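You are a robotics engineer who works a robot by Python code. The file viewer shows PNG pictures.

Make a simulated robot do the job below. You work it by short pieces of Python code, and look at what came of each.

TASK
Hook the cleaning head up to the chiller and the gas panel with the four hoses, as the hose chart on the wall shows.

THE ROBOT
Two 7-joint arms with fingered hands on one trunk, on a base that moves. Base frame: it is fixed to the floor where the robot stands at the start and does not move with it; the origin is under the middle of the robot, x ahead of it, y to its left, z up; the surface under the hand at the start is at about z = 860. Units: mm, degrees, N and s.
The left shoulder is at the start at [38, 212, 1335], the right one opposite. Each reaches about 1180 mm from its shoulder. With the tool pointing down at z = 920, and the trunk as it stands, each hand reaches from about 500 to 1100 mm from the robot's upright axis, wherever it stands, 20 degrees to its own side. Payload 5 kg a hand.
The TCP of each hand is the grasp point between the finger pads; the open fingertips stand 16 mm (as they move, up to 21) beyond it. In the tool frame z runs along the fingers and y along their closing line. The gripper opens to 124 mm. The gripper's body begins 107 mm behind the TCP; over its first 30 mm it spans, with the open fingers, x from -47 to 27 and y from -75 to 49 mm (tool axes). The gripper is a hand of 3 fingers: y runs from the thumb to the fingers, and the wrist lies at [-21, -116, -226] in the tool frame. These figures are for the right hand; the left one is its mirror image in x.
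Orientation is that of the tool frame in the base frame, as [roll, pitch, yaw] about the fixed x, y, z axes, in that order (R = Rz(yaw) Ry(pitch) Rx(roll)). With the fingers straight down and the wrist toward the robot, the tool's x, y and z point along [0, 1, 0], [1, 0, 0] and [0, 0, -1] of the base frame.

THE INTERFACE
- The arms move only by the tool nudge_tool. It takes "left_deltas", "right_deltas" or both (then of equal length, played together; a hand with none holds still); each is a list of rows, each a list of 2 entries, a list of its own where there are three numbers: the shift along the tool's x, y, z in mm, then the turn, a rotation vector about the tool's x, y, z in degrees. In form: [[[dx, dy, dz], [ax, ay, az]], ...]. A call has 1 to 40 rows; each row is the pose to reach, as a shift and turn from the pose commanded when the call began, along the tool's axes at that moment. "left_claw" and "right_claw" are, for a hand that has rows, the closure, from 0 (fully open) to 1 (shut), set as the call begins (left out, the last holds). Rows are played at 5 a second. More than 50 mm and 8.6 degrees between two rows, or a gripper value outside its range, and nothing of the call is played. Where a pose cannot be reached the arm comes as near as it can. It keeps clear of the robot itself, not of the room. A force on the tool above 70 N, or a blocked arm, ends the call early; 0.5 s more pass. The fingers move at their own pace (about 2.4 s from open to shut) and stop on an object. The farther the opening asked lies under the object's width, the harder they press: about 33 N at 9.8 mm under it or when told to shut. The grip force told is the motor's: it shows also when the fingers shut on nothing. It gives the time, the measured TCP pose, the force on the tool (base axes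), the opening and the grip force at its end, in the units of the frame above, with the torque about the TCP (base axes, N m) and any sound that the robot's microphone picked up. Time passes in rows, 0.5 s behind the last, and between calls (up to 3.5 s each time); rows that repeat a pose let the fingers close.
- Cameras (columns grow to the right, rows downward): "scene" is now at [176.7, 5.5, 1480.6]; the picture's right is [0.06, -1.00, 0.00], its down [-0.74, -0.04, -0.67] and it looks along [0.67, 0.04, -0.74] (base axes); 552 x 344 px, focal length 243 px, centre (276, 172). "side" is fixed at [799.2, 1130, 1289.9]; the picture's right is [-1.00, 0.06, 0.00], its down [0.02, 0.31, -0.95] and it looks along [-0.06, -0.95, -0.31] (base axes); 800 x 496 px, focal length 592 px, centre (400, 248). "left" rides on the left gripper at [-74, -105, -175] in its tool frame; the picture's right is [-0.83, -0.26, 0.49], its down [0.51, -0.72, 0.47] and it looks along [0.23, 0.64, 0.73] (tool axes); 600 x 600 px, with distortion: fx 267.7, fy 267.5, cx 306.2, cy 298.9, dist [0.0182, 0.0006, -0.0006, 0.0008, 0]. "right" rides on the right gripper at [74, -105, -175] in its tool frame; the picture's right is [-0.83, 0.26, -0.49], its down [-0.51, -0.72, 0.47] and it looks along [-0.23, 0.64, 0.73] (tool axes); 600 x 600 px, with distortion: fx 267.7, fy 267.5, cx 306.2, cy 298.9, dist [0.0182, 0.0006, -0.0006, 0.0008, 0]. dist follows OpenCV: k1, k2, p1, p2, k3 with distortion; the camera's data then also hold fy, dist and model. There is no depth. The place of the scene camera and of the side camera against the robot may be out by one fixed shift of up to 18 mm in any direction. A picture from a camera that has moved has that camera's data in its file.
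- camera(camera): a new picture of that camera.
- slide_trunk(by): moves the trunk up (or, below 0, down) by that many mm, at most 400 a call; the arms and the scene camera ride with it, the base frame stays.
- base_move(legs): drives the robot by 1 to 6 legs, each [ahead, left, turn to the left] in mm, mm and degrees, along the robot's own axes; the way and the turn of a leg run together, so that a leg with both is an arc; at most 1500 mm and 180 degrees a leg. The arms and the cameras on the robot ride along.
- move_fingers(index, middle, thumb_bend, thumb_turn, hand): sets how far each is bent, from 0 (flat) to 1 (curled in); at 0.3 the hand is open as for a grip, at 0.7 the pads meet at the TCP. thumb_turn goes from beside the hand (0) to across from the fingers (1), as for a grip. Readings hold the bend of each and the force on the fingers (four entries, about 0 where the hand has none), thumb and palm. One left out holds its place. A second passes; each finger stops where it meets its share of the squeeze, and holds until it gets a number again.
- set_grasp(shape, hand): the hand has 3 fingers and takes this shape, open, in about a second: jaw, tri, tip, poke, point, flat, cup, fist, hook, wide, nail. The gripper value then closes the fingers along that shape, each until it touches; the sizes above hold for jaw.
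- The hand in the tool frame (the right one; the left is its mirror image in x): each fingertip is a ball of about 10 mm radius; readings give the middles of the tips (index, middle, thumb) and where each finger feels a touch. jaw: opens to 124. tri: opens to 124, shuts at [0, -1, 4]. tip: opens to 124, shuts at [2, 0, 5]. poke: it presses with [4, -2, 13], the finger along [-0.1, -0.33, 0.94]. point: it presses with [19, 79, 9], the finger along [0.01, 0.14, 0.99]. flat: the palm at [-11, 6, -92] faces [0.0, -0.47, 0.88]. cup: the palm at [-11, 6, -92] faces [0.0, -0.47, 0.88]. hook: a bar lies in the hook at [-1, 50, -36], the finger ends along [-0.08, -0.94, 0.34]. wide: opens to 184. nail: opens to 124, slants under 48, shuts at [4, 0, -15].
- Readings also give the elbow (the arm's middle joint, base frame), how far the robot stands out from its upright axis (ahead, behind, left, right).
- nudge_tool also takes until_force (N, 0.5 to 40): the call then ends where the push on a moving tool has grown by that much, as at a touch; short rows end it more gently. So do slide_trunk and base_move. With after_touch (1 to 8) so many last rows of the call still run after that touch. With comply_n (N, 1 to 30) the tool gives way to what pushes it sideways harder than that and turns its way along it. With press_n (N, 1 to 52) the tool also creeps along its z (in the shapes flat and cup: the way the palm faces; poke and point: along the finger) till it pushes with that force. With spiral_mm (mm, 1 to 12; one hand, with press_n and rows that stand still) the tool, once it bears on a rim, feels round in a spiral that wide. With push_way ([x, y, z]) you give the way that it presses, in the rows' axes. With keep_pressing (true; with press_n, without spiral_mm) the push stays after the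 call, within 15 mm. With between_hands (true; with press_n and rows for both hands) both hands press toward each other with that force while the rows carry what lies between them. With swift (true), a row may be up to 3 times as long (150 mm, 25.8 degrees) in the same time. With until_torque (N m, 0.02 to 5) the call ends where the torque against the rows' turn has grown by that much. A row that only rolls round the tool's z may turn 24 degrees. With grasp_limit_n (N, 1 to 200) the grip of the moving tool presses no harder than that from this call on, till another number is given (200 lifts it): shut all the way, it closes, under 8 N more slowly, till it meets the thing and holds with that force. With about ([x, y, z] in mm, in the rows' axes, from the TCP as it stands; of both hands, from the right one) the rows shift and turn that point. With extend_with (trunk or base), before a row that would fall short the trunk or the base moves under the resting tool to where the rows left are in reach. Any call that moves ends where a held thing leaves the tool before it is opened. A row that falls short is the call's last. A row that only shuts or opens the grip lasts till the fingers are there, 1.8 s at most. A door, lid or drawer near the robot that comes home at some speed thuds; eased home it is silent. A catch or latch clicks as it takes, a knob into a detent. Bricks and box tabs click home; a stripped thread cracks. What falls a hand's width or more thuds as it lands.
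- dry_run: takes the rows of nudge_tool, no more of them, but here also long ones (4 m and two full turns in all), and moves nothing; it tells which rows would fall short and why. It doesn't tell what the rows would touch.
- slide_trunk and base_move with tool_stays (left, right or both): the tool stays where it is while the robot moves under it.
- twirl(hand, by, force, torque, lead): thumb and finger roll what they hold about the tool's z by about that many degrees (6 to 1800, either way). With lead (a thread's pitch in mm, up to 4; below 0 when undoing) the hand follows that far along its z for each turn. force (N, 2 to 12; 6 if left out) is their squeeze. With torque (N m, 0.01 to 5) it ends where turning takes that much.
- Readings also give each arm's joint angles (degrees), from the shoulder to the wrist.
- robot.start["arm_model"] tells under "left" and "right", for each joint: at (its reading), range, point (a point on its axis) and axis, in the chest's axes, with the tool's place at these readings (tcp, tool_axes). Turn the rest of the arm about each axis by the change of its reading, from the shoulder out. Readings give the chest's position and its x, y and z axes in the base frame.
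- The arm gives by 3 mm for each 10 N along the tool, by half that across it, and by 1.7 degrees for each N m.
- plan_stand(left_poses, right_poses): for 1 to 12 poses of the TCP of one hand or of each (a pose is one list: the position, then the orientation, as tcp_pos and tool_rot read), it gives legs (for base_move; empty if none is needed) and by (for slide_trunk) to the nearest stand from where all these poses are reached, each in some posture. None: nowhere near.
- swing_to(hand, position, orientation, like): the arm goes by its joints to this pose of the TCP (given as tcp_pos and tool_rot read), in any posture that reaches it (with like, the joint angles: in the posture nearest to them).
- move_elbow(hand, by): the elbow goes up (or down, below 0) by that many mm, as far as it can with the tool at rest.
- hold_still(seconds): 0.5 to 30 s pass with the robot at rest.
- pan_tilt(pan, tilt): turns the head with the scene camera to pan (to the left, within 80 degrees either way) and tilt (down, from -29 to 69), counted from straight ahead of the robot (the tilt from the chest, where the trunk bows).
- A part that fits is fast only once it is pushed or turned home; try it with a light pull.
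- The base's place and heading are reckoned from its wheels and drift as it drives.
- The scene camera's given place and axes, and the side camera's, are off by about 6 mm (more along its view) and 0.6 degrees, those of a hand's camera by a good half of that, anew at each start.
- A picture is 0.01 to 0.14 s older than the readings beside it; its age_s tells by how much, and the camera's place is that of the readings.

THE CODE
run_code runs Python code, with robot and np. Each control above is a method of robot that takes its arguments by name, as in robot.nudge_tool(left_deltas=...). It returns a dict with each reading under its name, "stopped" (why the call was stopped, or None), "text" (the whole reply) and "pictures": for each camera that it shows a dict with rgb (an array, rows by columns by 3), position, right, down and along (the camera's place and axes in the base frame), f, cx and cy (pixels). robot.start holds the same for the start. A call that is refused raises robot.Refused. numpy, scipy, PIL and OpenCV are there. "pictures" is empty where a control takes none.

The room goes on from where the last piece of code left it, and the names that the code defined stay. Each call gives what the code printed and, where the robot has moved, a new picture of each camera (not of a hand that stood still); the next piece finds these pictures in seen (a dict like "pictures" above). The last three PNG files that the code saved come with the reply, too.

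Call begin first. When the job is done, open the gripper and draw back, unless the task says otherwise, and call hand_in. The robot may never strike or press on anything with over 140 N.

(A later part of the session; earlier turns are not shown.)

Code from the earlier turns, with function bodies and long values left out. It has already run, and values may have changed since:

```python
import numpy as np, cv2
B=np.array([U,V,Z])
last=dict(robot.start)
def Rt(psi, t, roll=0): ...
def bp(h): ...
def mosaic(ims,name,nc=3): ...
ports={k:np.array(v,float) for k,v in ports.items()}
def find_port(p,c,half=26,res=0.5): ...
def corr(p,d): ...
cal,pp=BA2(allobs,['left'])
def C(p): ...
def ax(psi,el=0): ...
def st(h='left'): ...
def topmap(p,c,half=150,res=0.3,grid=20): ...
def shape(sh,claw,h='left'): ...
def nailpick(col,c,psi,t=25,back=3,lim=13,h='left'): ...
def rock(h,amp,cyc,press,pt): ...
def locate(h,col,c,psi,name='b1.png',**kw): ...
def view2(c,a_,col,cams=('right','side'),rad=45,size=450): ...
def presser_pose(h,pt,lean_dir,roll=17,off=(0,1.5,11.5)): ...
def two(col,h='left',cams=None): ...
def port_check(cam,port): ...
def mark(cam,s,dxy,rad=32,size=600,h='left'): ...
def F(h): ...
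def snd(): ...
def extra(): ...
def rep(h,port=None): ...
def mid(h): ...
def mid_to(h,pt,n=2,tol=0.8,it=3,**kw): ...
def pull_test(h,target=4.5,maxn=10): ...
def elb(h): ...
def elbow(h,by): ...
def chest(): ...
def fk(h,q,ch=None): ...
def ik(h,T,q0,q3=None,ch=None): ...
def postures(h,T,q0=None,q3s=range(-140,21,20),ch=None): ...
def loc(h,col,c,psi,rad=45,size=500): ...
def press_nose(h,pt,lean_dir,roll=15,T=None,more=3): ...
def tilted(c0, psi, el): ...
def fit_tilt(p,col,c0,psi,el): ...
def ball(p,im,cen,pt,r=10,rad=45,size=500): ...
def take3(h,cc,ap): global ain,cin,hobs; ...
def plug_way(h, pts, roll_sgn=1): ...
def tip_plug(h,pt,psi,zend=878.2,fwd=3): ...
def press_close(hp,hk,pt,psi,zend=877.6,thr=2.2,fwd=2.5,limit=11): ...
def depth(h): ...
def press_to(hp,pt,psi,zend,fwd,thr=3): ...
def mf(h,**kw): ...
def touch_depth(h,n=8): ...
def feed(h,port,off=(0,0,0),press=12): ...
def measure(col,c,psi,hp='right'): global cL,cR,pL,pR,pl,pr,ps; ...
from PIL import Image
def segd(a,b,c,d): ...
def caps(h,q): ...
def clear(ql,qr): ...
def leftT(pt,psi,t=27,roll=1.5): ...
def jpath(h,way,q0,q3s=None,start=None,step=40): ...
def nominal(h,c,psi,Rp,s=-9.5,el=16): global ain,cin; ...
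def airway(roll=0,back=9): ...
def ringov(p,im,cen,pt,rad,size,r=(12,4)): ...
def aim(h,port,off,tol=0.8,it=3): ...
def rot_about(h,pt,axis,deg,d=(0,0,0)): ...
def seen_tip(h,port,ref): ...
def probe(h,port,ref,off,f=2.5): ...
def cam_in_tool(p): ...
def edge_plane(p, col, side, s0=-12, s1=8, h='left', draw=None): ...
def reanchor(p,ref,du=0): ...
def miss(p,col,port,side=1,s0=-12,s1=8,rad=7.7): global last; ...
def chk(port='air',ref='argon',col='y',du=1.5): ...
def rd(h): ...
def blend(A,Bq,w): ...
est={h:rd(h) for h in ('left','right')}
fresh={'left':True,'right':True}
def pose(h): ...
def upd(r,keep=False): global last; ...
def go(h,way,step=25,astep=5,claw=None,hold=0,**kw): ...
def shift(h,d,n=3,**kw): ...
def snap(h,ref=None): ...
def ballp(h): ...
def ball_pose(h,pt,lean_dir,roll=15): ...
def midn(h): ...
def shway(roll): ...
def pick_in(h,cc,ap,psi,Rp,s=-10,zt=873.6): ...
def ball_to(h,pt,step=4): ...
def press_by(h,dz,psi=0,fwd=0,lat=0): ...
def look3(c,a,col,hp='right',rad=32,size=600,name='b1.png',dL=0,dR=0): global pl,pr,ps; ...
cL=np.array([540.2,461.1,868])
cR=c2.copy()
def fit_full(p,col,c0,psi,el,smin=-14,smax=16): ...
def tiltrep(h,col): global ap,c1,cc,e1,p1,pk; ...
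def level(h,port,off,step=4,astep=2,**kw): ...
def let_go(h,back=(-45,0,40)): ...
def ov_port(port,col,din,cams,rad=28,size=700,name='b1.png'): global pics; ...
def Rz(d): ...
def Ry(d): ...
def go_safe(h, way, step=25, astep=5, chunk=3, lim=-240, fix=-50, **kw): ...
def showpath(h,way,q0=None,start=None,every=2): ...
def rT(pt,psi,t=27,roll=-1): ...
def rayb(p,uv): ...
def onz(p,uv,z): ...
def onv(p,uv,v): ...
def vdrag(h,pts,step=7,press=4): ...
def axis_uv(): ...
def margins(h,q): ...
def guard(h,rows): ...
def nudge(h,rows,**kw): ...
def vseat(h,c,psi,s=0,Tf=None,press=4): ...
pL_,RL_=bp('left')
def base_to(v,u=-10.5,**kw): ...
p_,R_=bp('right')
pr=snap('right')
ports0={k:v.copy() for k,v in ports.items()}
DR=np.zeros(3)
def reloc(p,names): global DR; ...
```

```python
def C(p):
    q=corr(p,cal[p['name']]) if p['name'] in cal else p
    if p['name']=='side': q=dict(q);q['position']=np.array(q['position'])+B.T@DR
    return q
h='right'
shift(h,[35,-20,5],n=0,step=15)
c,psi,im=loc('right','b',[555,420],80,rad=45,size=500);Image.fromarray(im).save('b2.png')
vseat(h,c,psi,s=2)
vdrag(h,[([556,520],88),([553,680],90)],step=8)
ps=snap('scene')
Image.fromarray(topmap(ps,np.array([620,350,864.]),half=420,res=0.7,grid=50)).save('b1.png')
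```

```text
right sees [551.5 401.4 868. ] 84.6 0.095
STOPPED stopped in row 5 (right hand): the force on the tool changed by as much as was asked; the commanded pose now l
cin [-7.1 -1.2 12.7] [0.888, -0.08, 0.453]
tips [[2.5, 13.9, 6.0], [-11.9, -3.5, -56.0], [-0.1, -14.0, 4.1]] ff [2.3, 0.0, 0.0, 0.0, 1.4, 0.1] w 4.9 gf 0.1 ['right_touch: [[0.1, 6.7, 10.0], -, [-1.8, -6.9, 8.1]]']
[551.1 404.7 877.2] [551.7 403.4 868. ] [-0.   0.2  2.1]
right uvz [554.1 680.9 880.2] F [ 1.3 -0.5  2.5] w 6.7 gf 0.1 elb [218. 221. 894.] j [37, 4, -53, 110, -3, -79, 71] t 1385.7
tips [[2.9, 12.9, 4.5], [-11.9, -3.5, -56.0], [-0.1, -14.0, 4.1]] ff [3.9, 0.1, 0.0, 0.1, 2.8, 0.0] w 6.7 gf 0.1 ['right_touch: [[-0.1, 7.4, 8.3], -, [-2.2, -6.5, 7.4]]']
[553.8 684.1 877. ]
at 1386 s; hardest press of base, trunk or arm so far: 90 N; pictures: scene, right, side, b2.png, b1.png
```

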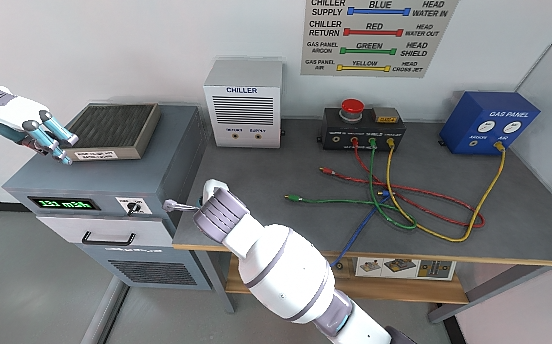

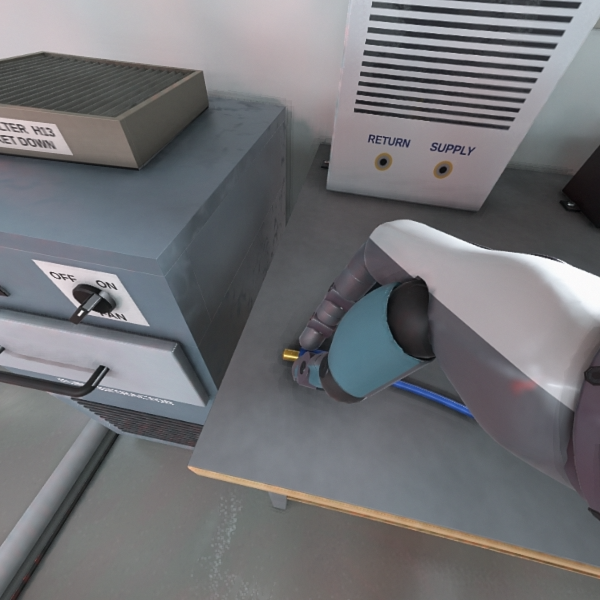

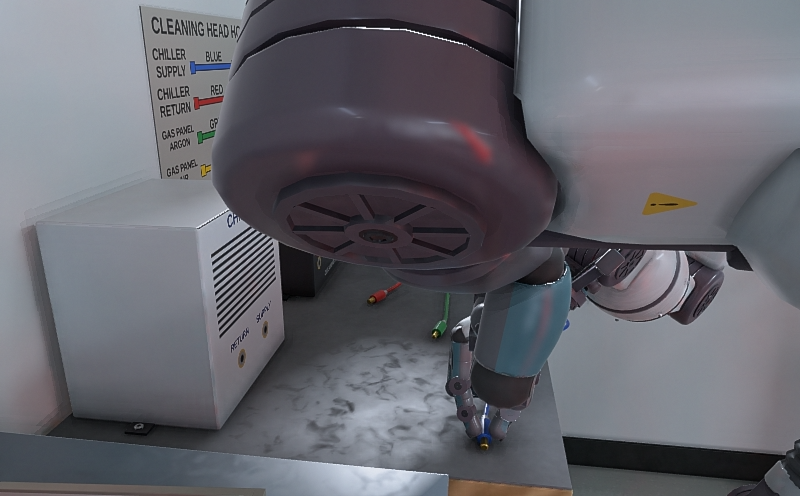

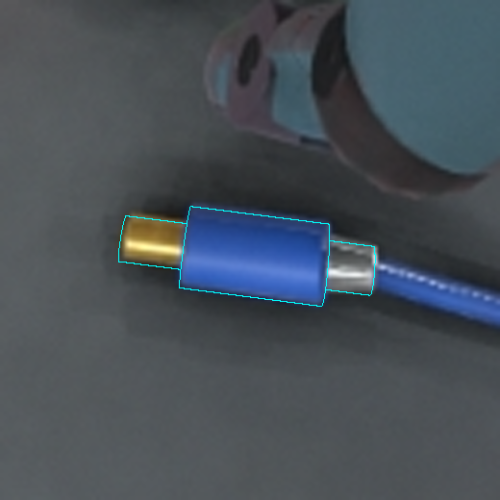

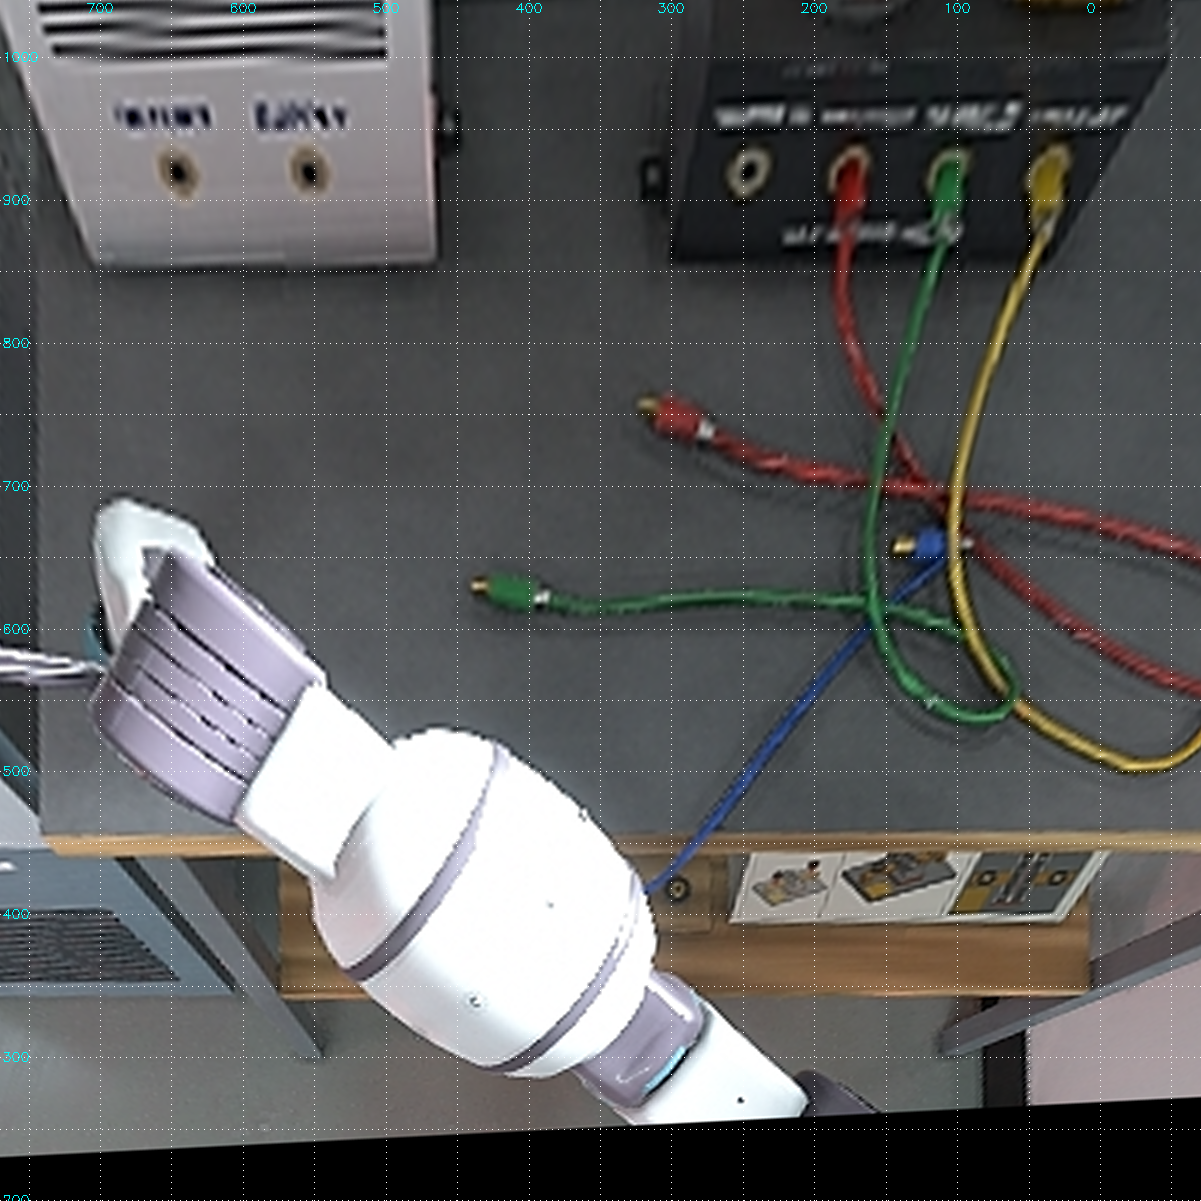

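```python
vdrag(h,[([600,690],70),([660,690],70)],step=8)
shift(h,[0,0,30],n=0,step=10,claw=0.84)
c_r,psi_r=np.array([748,298,868.]),62
way=[rT([680,560,950],70),rT([*(c_r-25*ax(psi_r))[:2],935],psi_r)]
out=showpath('right',way);print([margins('right',o[0]) for o in out[::3]])
```

```text
right uvz [662.3 691.7 881.1] F [-1.4 -1.6  3.9] w 7.3 gf 0.0 elb [246. 305. 914.] j [41, -7, -48, 95, -16, -82, 81] t 1393.0
tips [[3.2, 11.8, 4.7], [-11.9, -3.5, -56.0], [0.2, -13.5, 2.8]] ff [1.9, 0.0, 0.0, 0.0, 3.9, 0.0] w 7.3 gf 0.0 ['right_touch: [[0.5, 7.2, 9.6], -, [-3.1, -7.5, 8.6]]']
[662.8 695.  878.5]
[45, -1, -49, 100, -10, -87, 83] 0.0 tcp [666. 658. 921.] elb [279. 265. 927.] wr [ 508.  596. 1111.]
[45, 4, -45, 107, -5, -89, 80] 0.0 tcp [674. 591. 942.] elb [279. 217. 925.] wr [ 516.  529. 1132.]
[44, 10, -41, 111, -1, -89, 77] 0.0 tcp [685. 522. 951.] elb [273. 170. 926.] wr [ 526.  463. 1141.]
[43, 15, -36, 112, 2, -87, 76] 0.0 tcp [699. 451. 947.] elb [260. 123. 928.] wr [ 538.  398. 1137.]
[41, 20, -32, 113, 6, -84, 75] 0.0 tcp [713. 380. 944.] elb [246.  80. 933.] wr [ 551.  332. 1133.]
[40, 25, -27, 112, 10, -81, 73] 0.0 tcp [727. 309. 940.] elb [232.  40. 943.] wr [ 563.  267. 1129.]
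[39, 27, -25, 111, 12, -80, 72] 0.0 tcp [734. 274. 938.] elb [225.  21. 948.] wr [ 569.  234. 1128.]
[{'hip': 142, 'wall': 570, 'bench': 57}, {'hip': 184, 'wall': 498, 'bench': 63}, {'hip': 221, 'wall': 428, 'bench': 66}, {'hip': 260, 'wall': 364, 'bench': 75}]
at 1394 s; hardest press of base, trunk or arm so far: 90 N; pictures: scene, right, side
```

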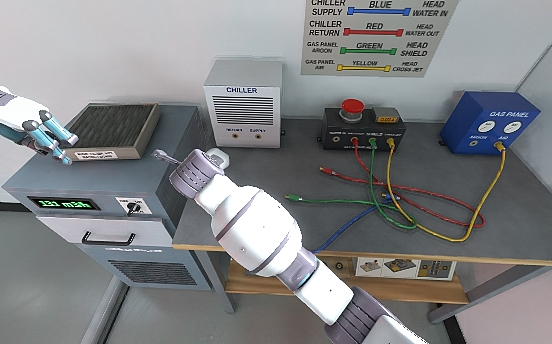

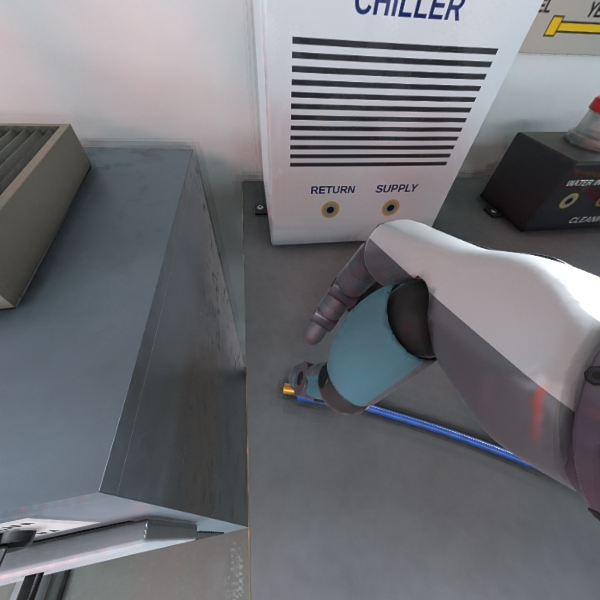

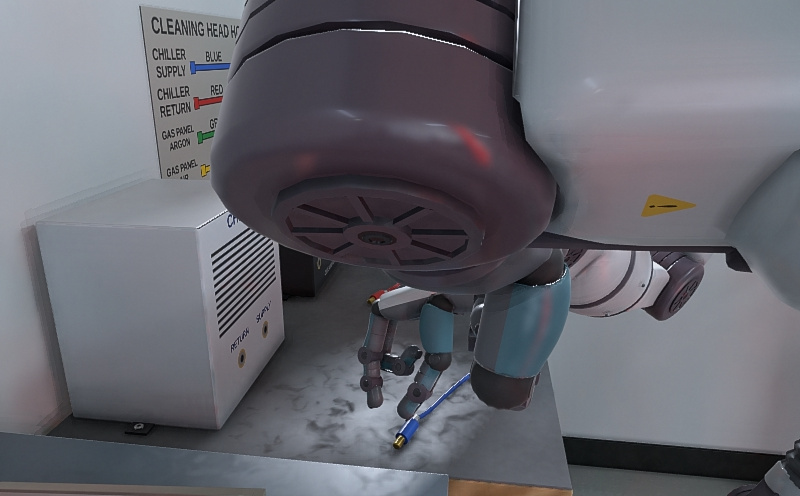

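```python
shift(h,[35,-35,5],n=0,step=15)
c,psi,im=loc('right','b',[660,695],68,rad=60,size=500)
upd(robot.hold_still(seconds=3))
c,psi,im2=loc('right','b',c,psi,rad=60,size=500);mosaic([im,im2],'b2.png',2)
vseat(h,c,psi,s=0)
vdrag(h,[([690,655],75)],step=5)
shift(h,[0,0,30],n=0,step=10,claw=0.84)
go(h,[rT([700,560,950],70),rT([*(c_r-25*ax(psi_r))[:2],935],psi_r)],step=30);st(h)
ps=snap('scene')
Image.fromarray(topmap(ps,np.array([650,400,864.]),half=400,res=0.7,grid=50)).save('b1.png')
```

```text
right sees [644.8 690.4 868. ] 71.9 0.098
right sees [645.1 689.8 868. ] 72.1 0.098
STOPPED stopped in row 5 (right hand): the force on the tool changed by as much as was asked; the commanded pose now l
cin [-2.8 -1.7 13.9] [0.888, -0.081, 0.453]
tips [[3.2, 12.0, 5.5], [-12.7, -3.6, -66.7], [0.3, -14.6, 4.5]] ff [4.3, 0.0, 0.1, 0.1, 3.2, 0.1] w 4.2 gf 1.7 ['right_touch: [[1.3, 5.8, 9.4], -, [-1.9, -6.6, 7.9]]']
[645.2 689.3 877.5] [645.1 689.8 868. ] [ 1.  -0.   4.2]
right uvz [689.6 652.6 881.5] F [-0.8  0.1  3.2] w 7.6 gf 3.6 elb [295. 235. 935.] j [47, 2, -51, 96, -4, -78, 83] t 1407.2
tips [[3.0, 11.2, 5.2], [-12.7, -4.4, -65.1], [1.1, -13.6, 3.8]] ff [1.7, 0.0, 0.0, 0.0, 3.5, 0.0] w 7.6 gf 3.6 ['right_touch: [[1.6, 5.1, 11.0], -, [-2.9, -8.9, 8.9]]']
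[689.8 656.6 878.4]
right uvz [735.9 271.3 937.2] F [-0.4  0.2 -1. ] w 19.8 gf 0.0 elb [232. -13. 971.] j [42, 32, -30, 111, 15, -78, 78] t 1411.7
at 1412 s; hardest press of base, trunk or arm so far: 90 N; pictures: scene, right, side, b2.png, b1.png
```

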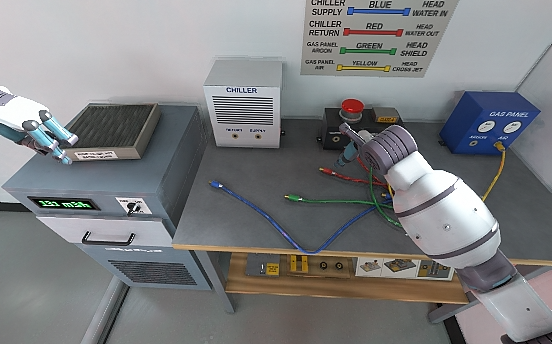

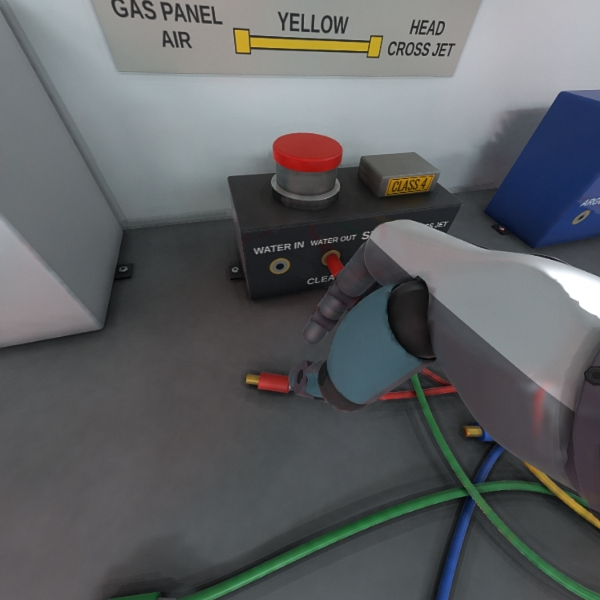

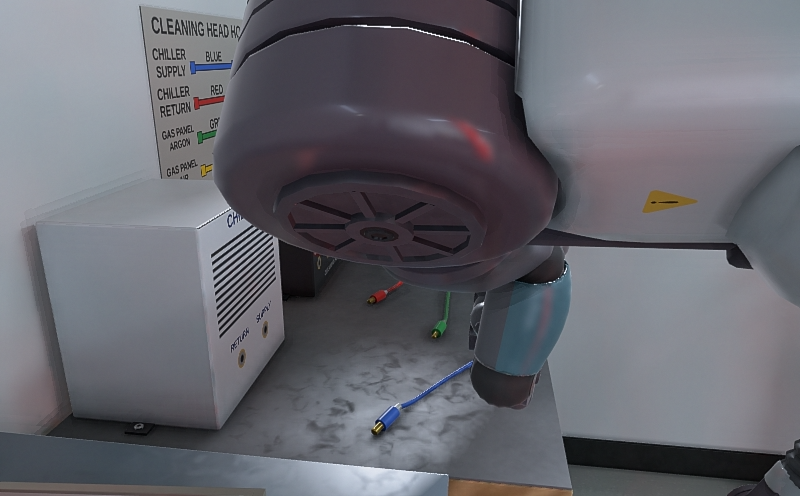

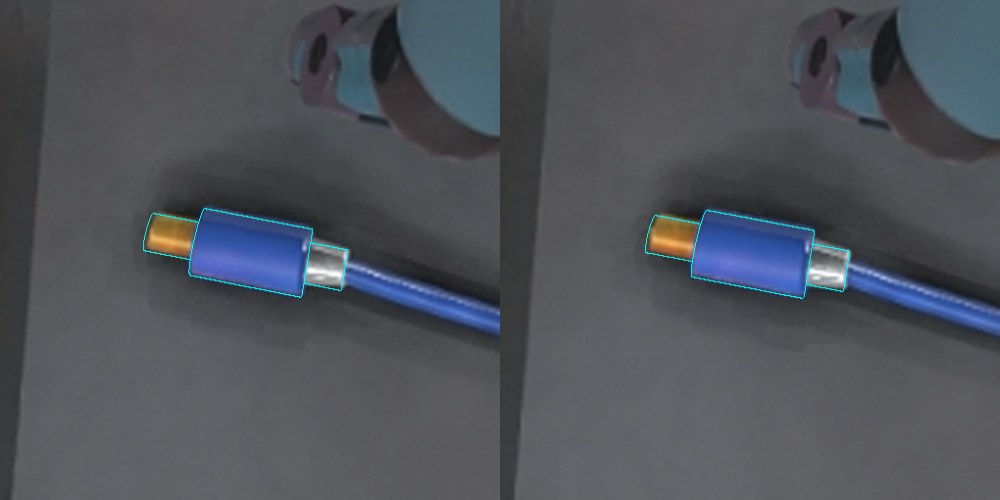

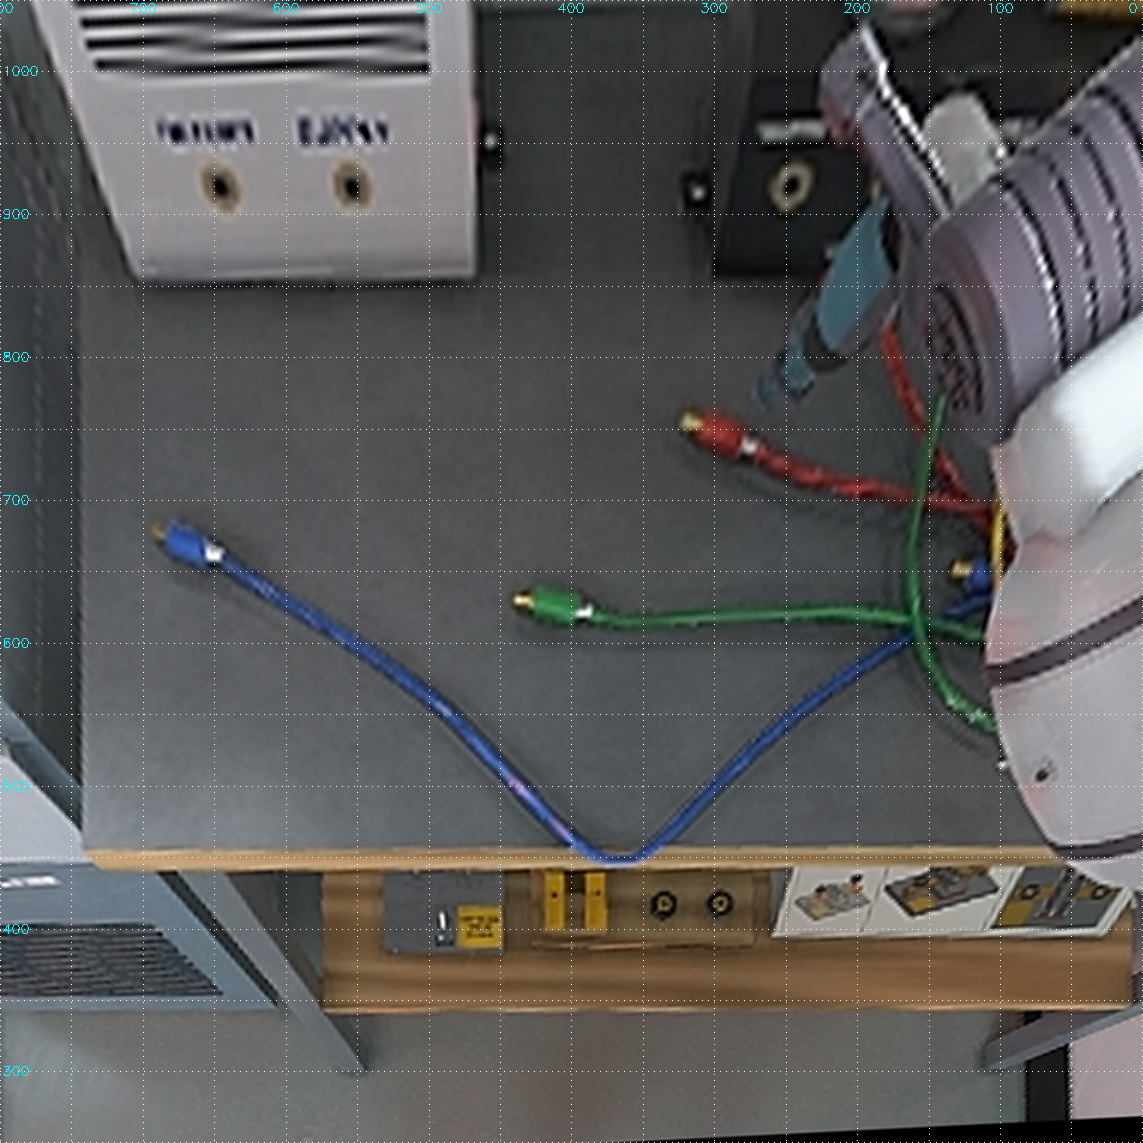

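```python
shift(h,[25,-15,0],n=0,step=15)
c,psi,im=loc('right','r',[745,297],65,rad=45,size=500);Image.fromarray(im).save('b2.png')
vseat(h,c,psi,s=0)
vdrag(h,[([705,355],88)],step=5)
shift(h,[0,0,25],n=0,step=10,claw=0.84);shift(h,[20,-35,0],n=0,step=15)
c,psi,im=loc('right','r',[705,355],88,rad=45,size=500);Image.fromarray(im).save('b1.png')
Tp=ball_pose('left',c+36*ax(psi)+[0,0,37],psi,15)
o=showpath('left',[(Tp[0]+[0,120,110],Tp[1]),Tp],every=3);print(clear(o[-1][0],last['right_joint angles']))
```

```text
right sees [750.  299.7 868. ] 65.4 0.14
STOPPED stopped in row 5 (right hand): the force on the tool changed by as much as was asked; the commanded pose now l
cin [-2.9 -0.9 14.8] [0.888, -0.082, 0.453]
tips [[3.0, 12.1, 5.2], [-12.9, -4.1, -56.6], [0.4, -15.2, 4.7]] ff [1.5, 0.0, 0.0, 0.1, 3.0, 0.1] w 3.0 gf 0.1 ['right_touch: [[-0.4, 6.8, 8.4], -, [-1.1, -7.0, 9.5]]']
[748.7 300.5 876.8] [750.  299.7 868. ] [-1.2 -0.3  3.9]
right uvz [705.9 351.8 880.1] F [ 1.3 -0.9  3.8] w 8.9 gf 4.8 elb [233. -21. 979.] j [42, 34, -37, 107, 30, -62, 58] t 1421.5
tips [[4.9, 12.5, 6.3], [-12.9, -4.5, -66.6], [0.3, -12.3, 3.2]] ff [6.0, 0.1, 0.1, 0.0, 3.6, 0.0] w 8.9 gf 4.8 ['right_touch: [[1.4, 6.6, 7.8], -, [-1.2, -5.2, 6.3]]']
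[706.6 356.3 877.1]
right sees [706.2 349.9 868. ] 87.8 0.118
[87, 78, -73, 87, 138, -87, -91] 0.0 tcp [ 562.  913. 1084.] elb [ 164. 1111. 1299.] wr [ 605. 1078. 1273.]
[87, 71, -74, 92, 135, -77, -83] 0.0 tcp [ 603.  802. 1066.] elb [ 217. 1090. 1280.] wr [ 642.  969. 1255.]
[88, 62, -76, 93, 130, -68, -75] 0.0 tcp [ 644.  692. 1048.] elb [ 281. 1053. 1259.] wr [ 679.  860. 1237.]
[89, 51, -78, 90, 126, -61, -68] 0.0 tcp [ 685.  582. 1031.] elb [ 349.  998. 1241.] wr [ 716.  750. 1219.]
[88, 41, -81, 85, 122, -56, -64] 0.0 tcp [712. 484. 997.] elb [ 400.  935. 1221.] wr [ 740.  653. 1185.]
[85, 34, -83, 81, 119, -50, -64] 0.0 tcp [712. 412. 931.] elb [ 424.  884. 1187.] wr [ 740.  581. 1119.]
[84, 31, -84, 79, 118, -48, -64] 0.0 tcp [712. 388. 909.] elb [ 430.  864. 1175.] wr [ 740.  557. 1097.]
-8.346567160548247
at 1424 s; hardest press of base, trunk or arm so far: 90 N; pictures: scene, right, side, b2.png, b1.png
```

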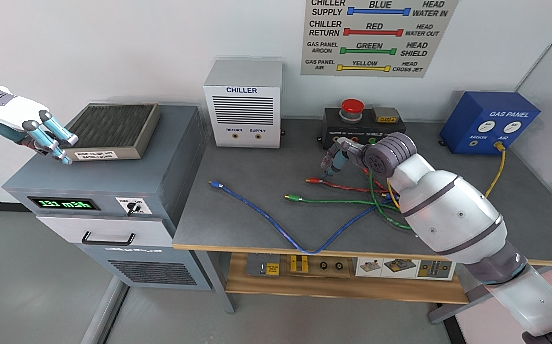

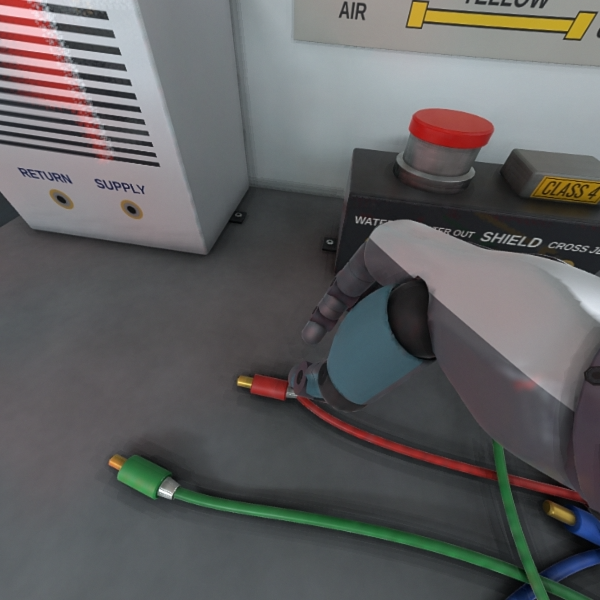

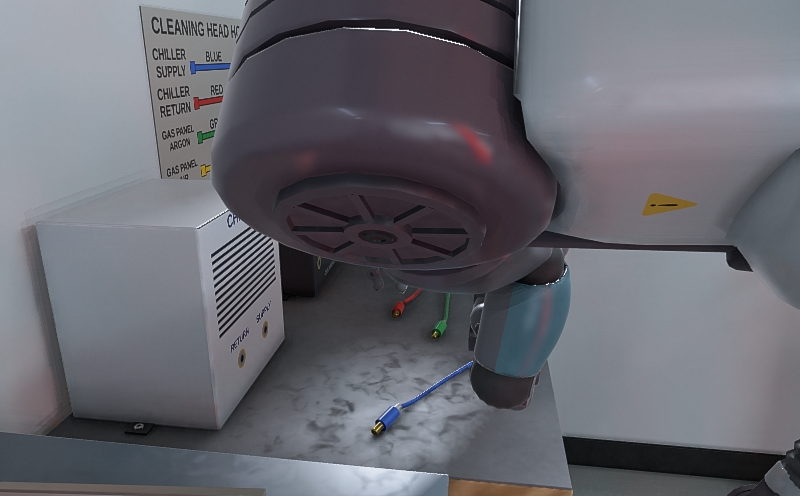

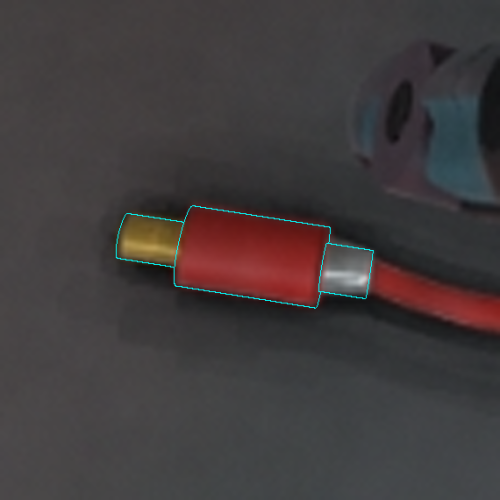

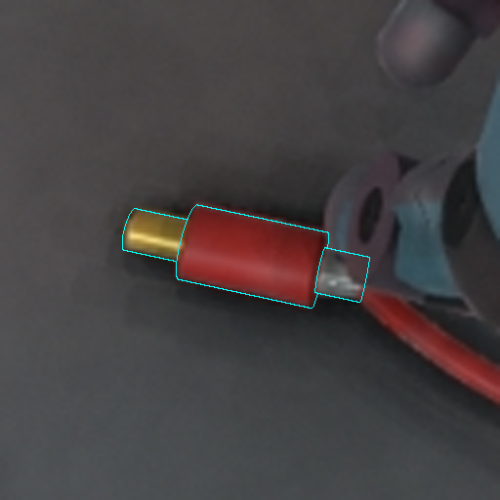

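```python
go('left',[(Tp[0]+[0,120,110],Tp[1])],step=35);go('left',[Tp],step=20,hold=2);st('left')
measure('r',c,psi,'left')
```

```text
left uvz [713.2 388.2 906.5] F [ 0.6 -0.1  0.6] w 0.0 gf 0.1 elb [ 429.  863. 1171.] j [84, 31, -83, 79, 118, -49, -64] t 1430.0
right sees [706.3 349.4 868. ] 87.7 0.128
left sees [703.5 351.5 868. ] 88.4 0.233
ball [709.2 385.6 903.2]
at 1430 s; hardest press of base, trunk or arm so far: 90 N; pictures: scene, left, side, b1.png
```

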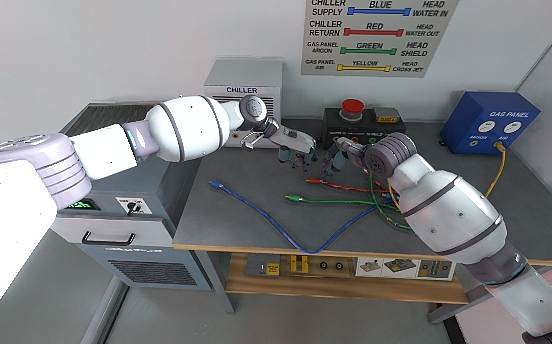

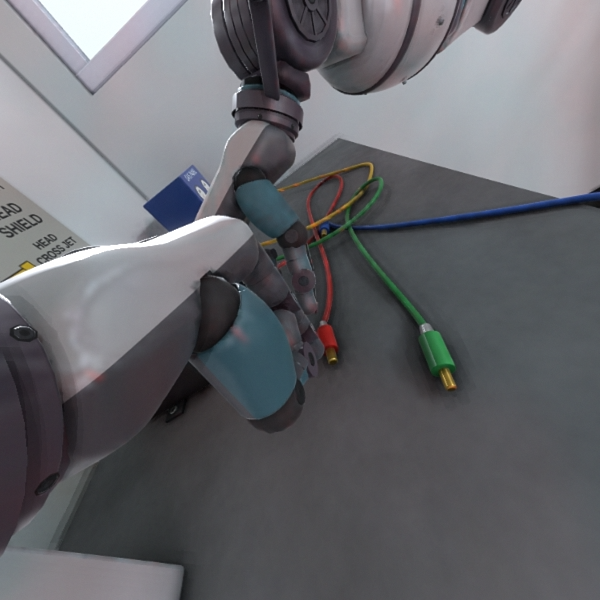

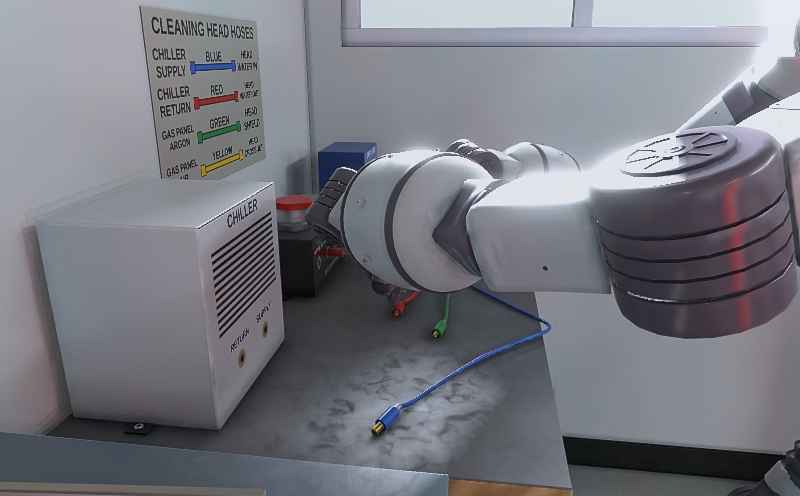

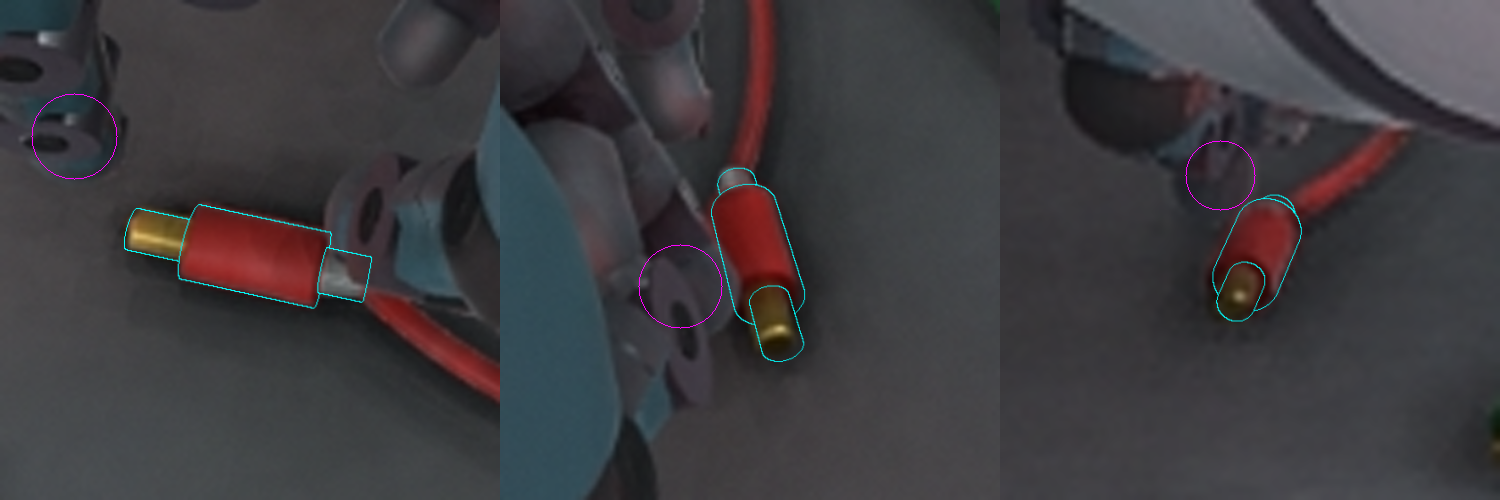

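```python
psi=88;a=ax(psi)
cc,ap=tilted(cR-2*a,psi,14)
pick_in('right',cc,ap,psi,Rt(psi,27,-1),s=-10.5)
ball_to('left',[*(cL+26.5*a)[:2],886])
look3(cR,a,'r','left',dL=cL-cR)
```

```text
pin [706.  339.6 873.6] mid [705.4 339.5 873.4] [704.4 339.9 873.1] F [ 0.1 -0.7  0.3] [0.1, 0.0, 0.0, 0.0, 0.6, 0.0] 2
ball [704.5 377.8 886. ] [705.2 377.7 886.2] 0.0
at 1434 s; hardest press of base, trunk or arm so far: 90 N; pictures: scene, right, left, side, b1.png
```

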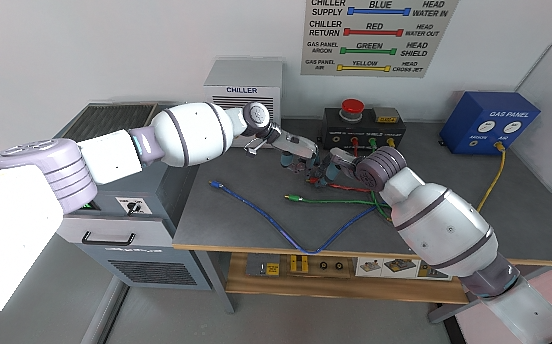

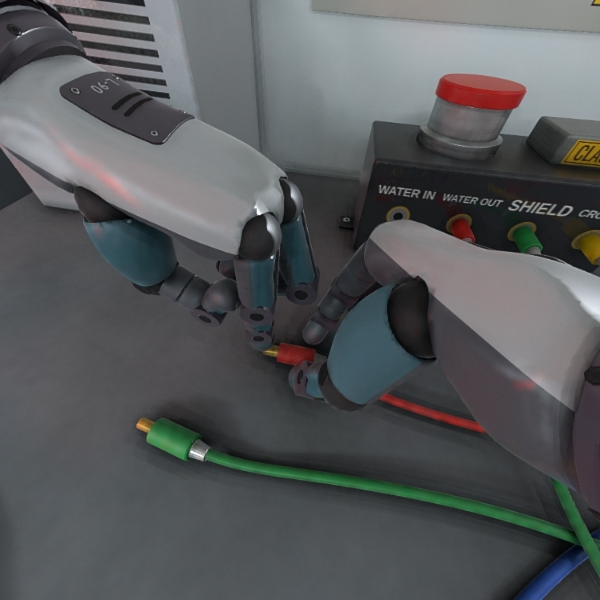

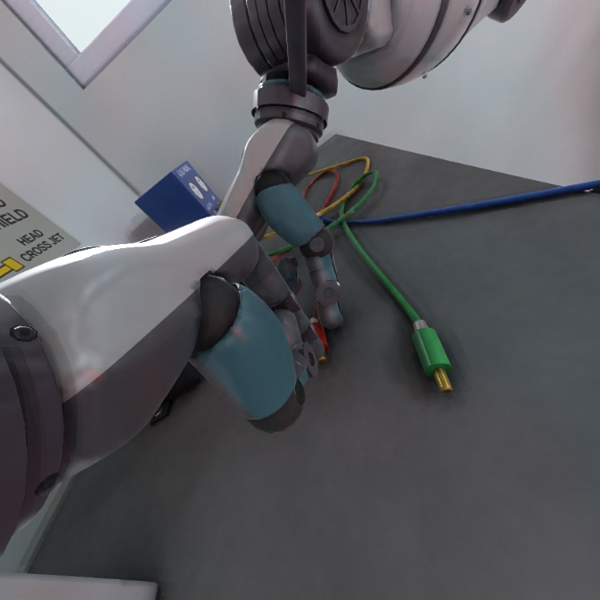

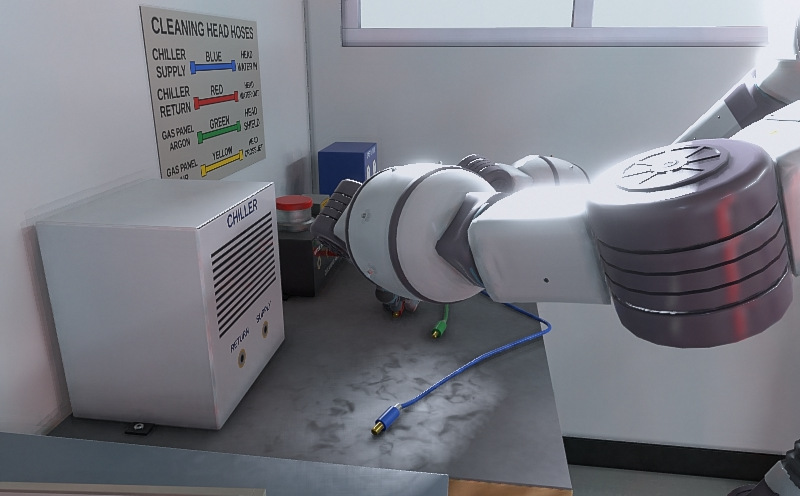

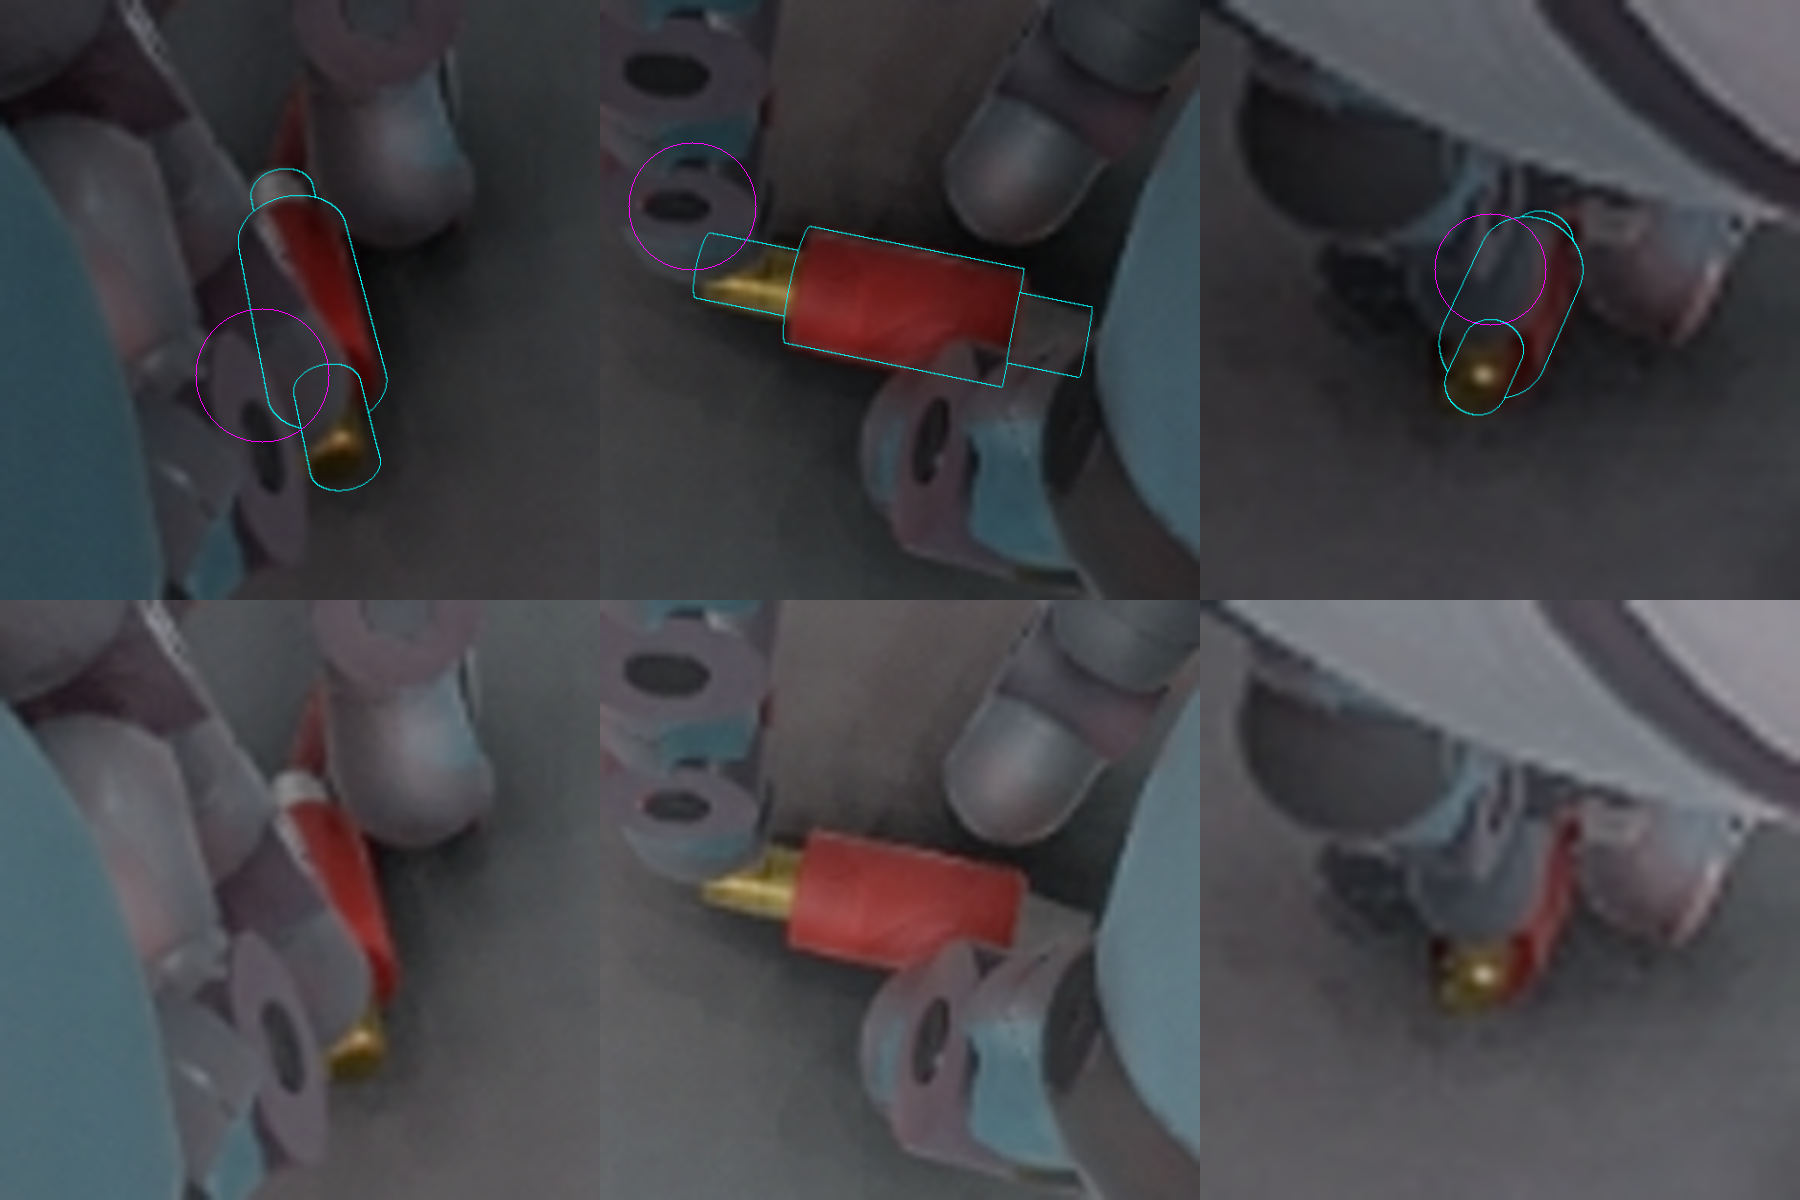

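```python
press_by('left',3,psi,-1.5,0)
for i in range(6):
    press_by('left',1.3,psi)
    if last['left_finger forces'][0]>2.0 or ballp('left')[2]<877: break
cc,ap=tilted(cR-1*a,psi,12)
look3(cc,ap,'r','left',dL=cL-cR)
```

```text
ball [704.9 375.9 883.4] f 0.0 [ 0.3 -0.6  0.8] [-3.9, 1.5, 4.1] []
ball [704.8 375.6 882.1] f 0.1 [-0.   0.6  0.2] [-3.9, 1.5, 4.1] []
ball [704.7 375.6 881. ] f 0.0 [ 0.2 -0.2 -0.1] [-3.9, 1.5, 4.1] []
ball [704.9 375.4 879.7] f 1.2 [-0.3 -0.3  2.3] [-3.9, 1.5, 4.1] ['left_touch: [[-3.1, 3.3, 14.0], -, -]']
ball [705.  375.3 878.5] f 2.4 [ 0.5 -0.   2.1] [-5.4, 0.9, 4.1] ['left_touch: [[-3.8, 5.0, 13.8], -, -]']
at 1439 s; hardest press of base, trunk or arm so far: 90 N; pictures: scene, left, side, b1.png
```

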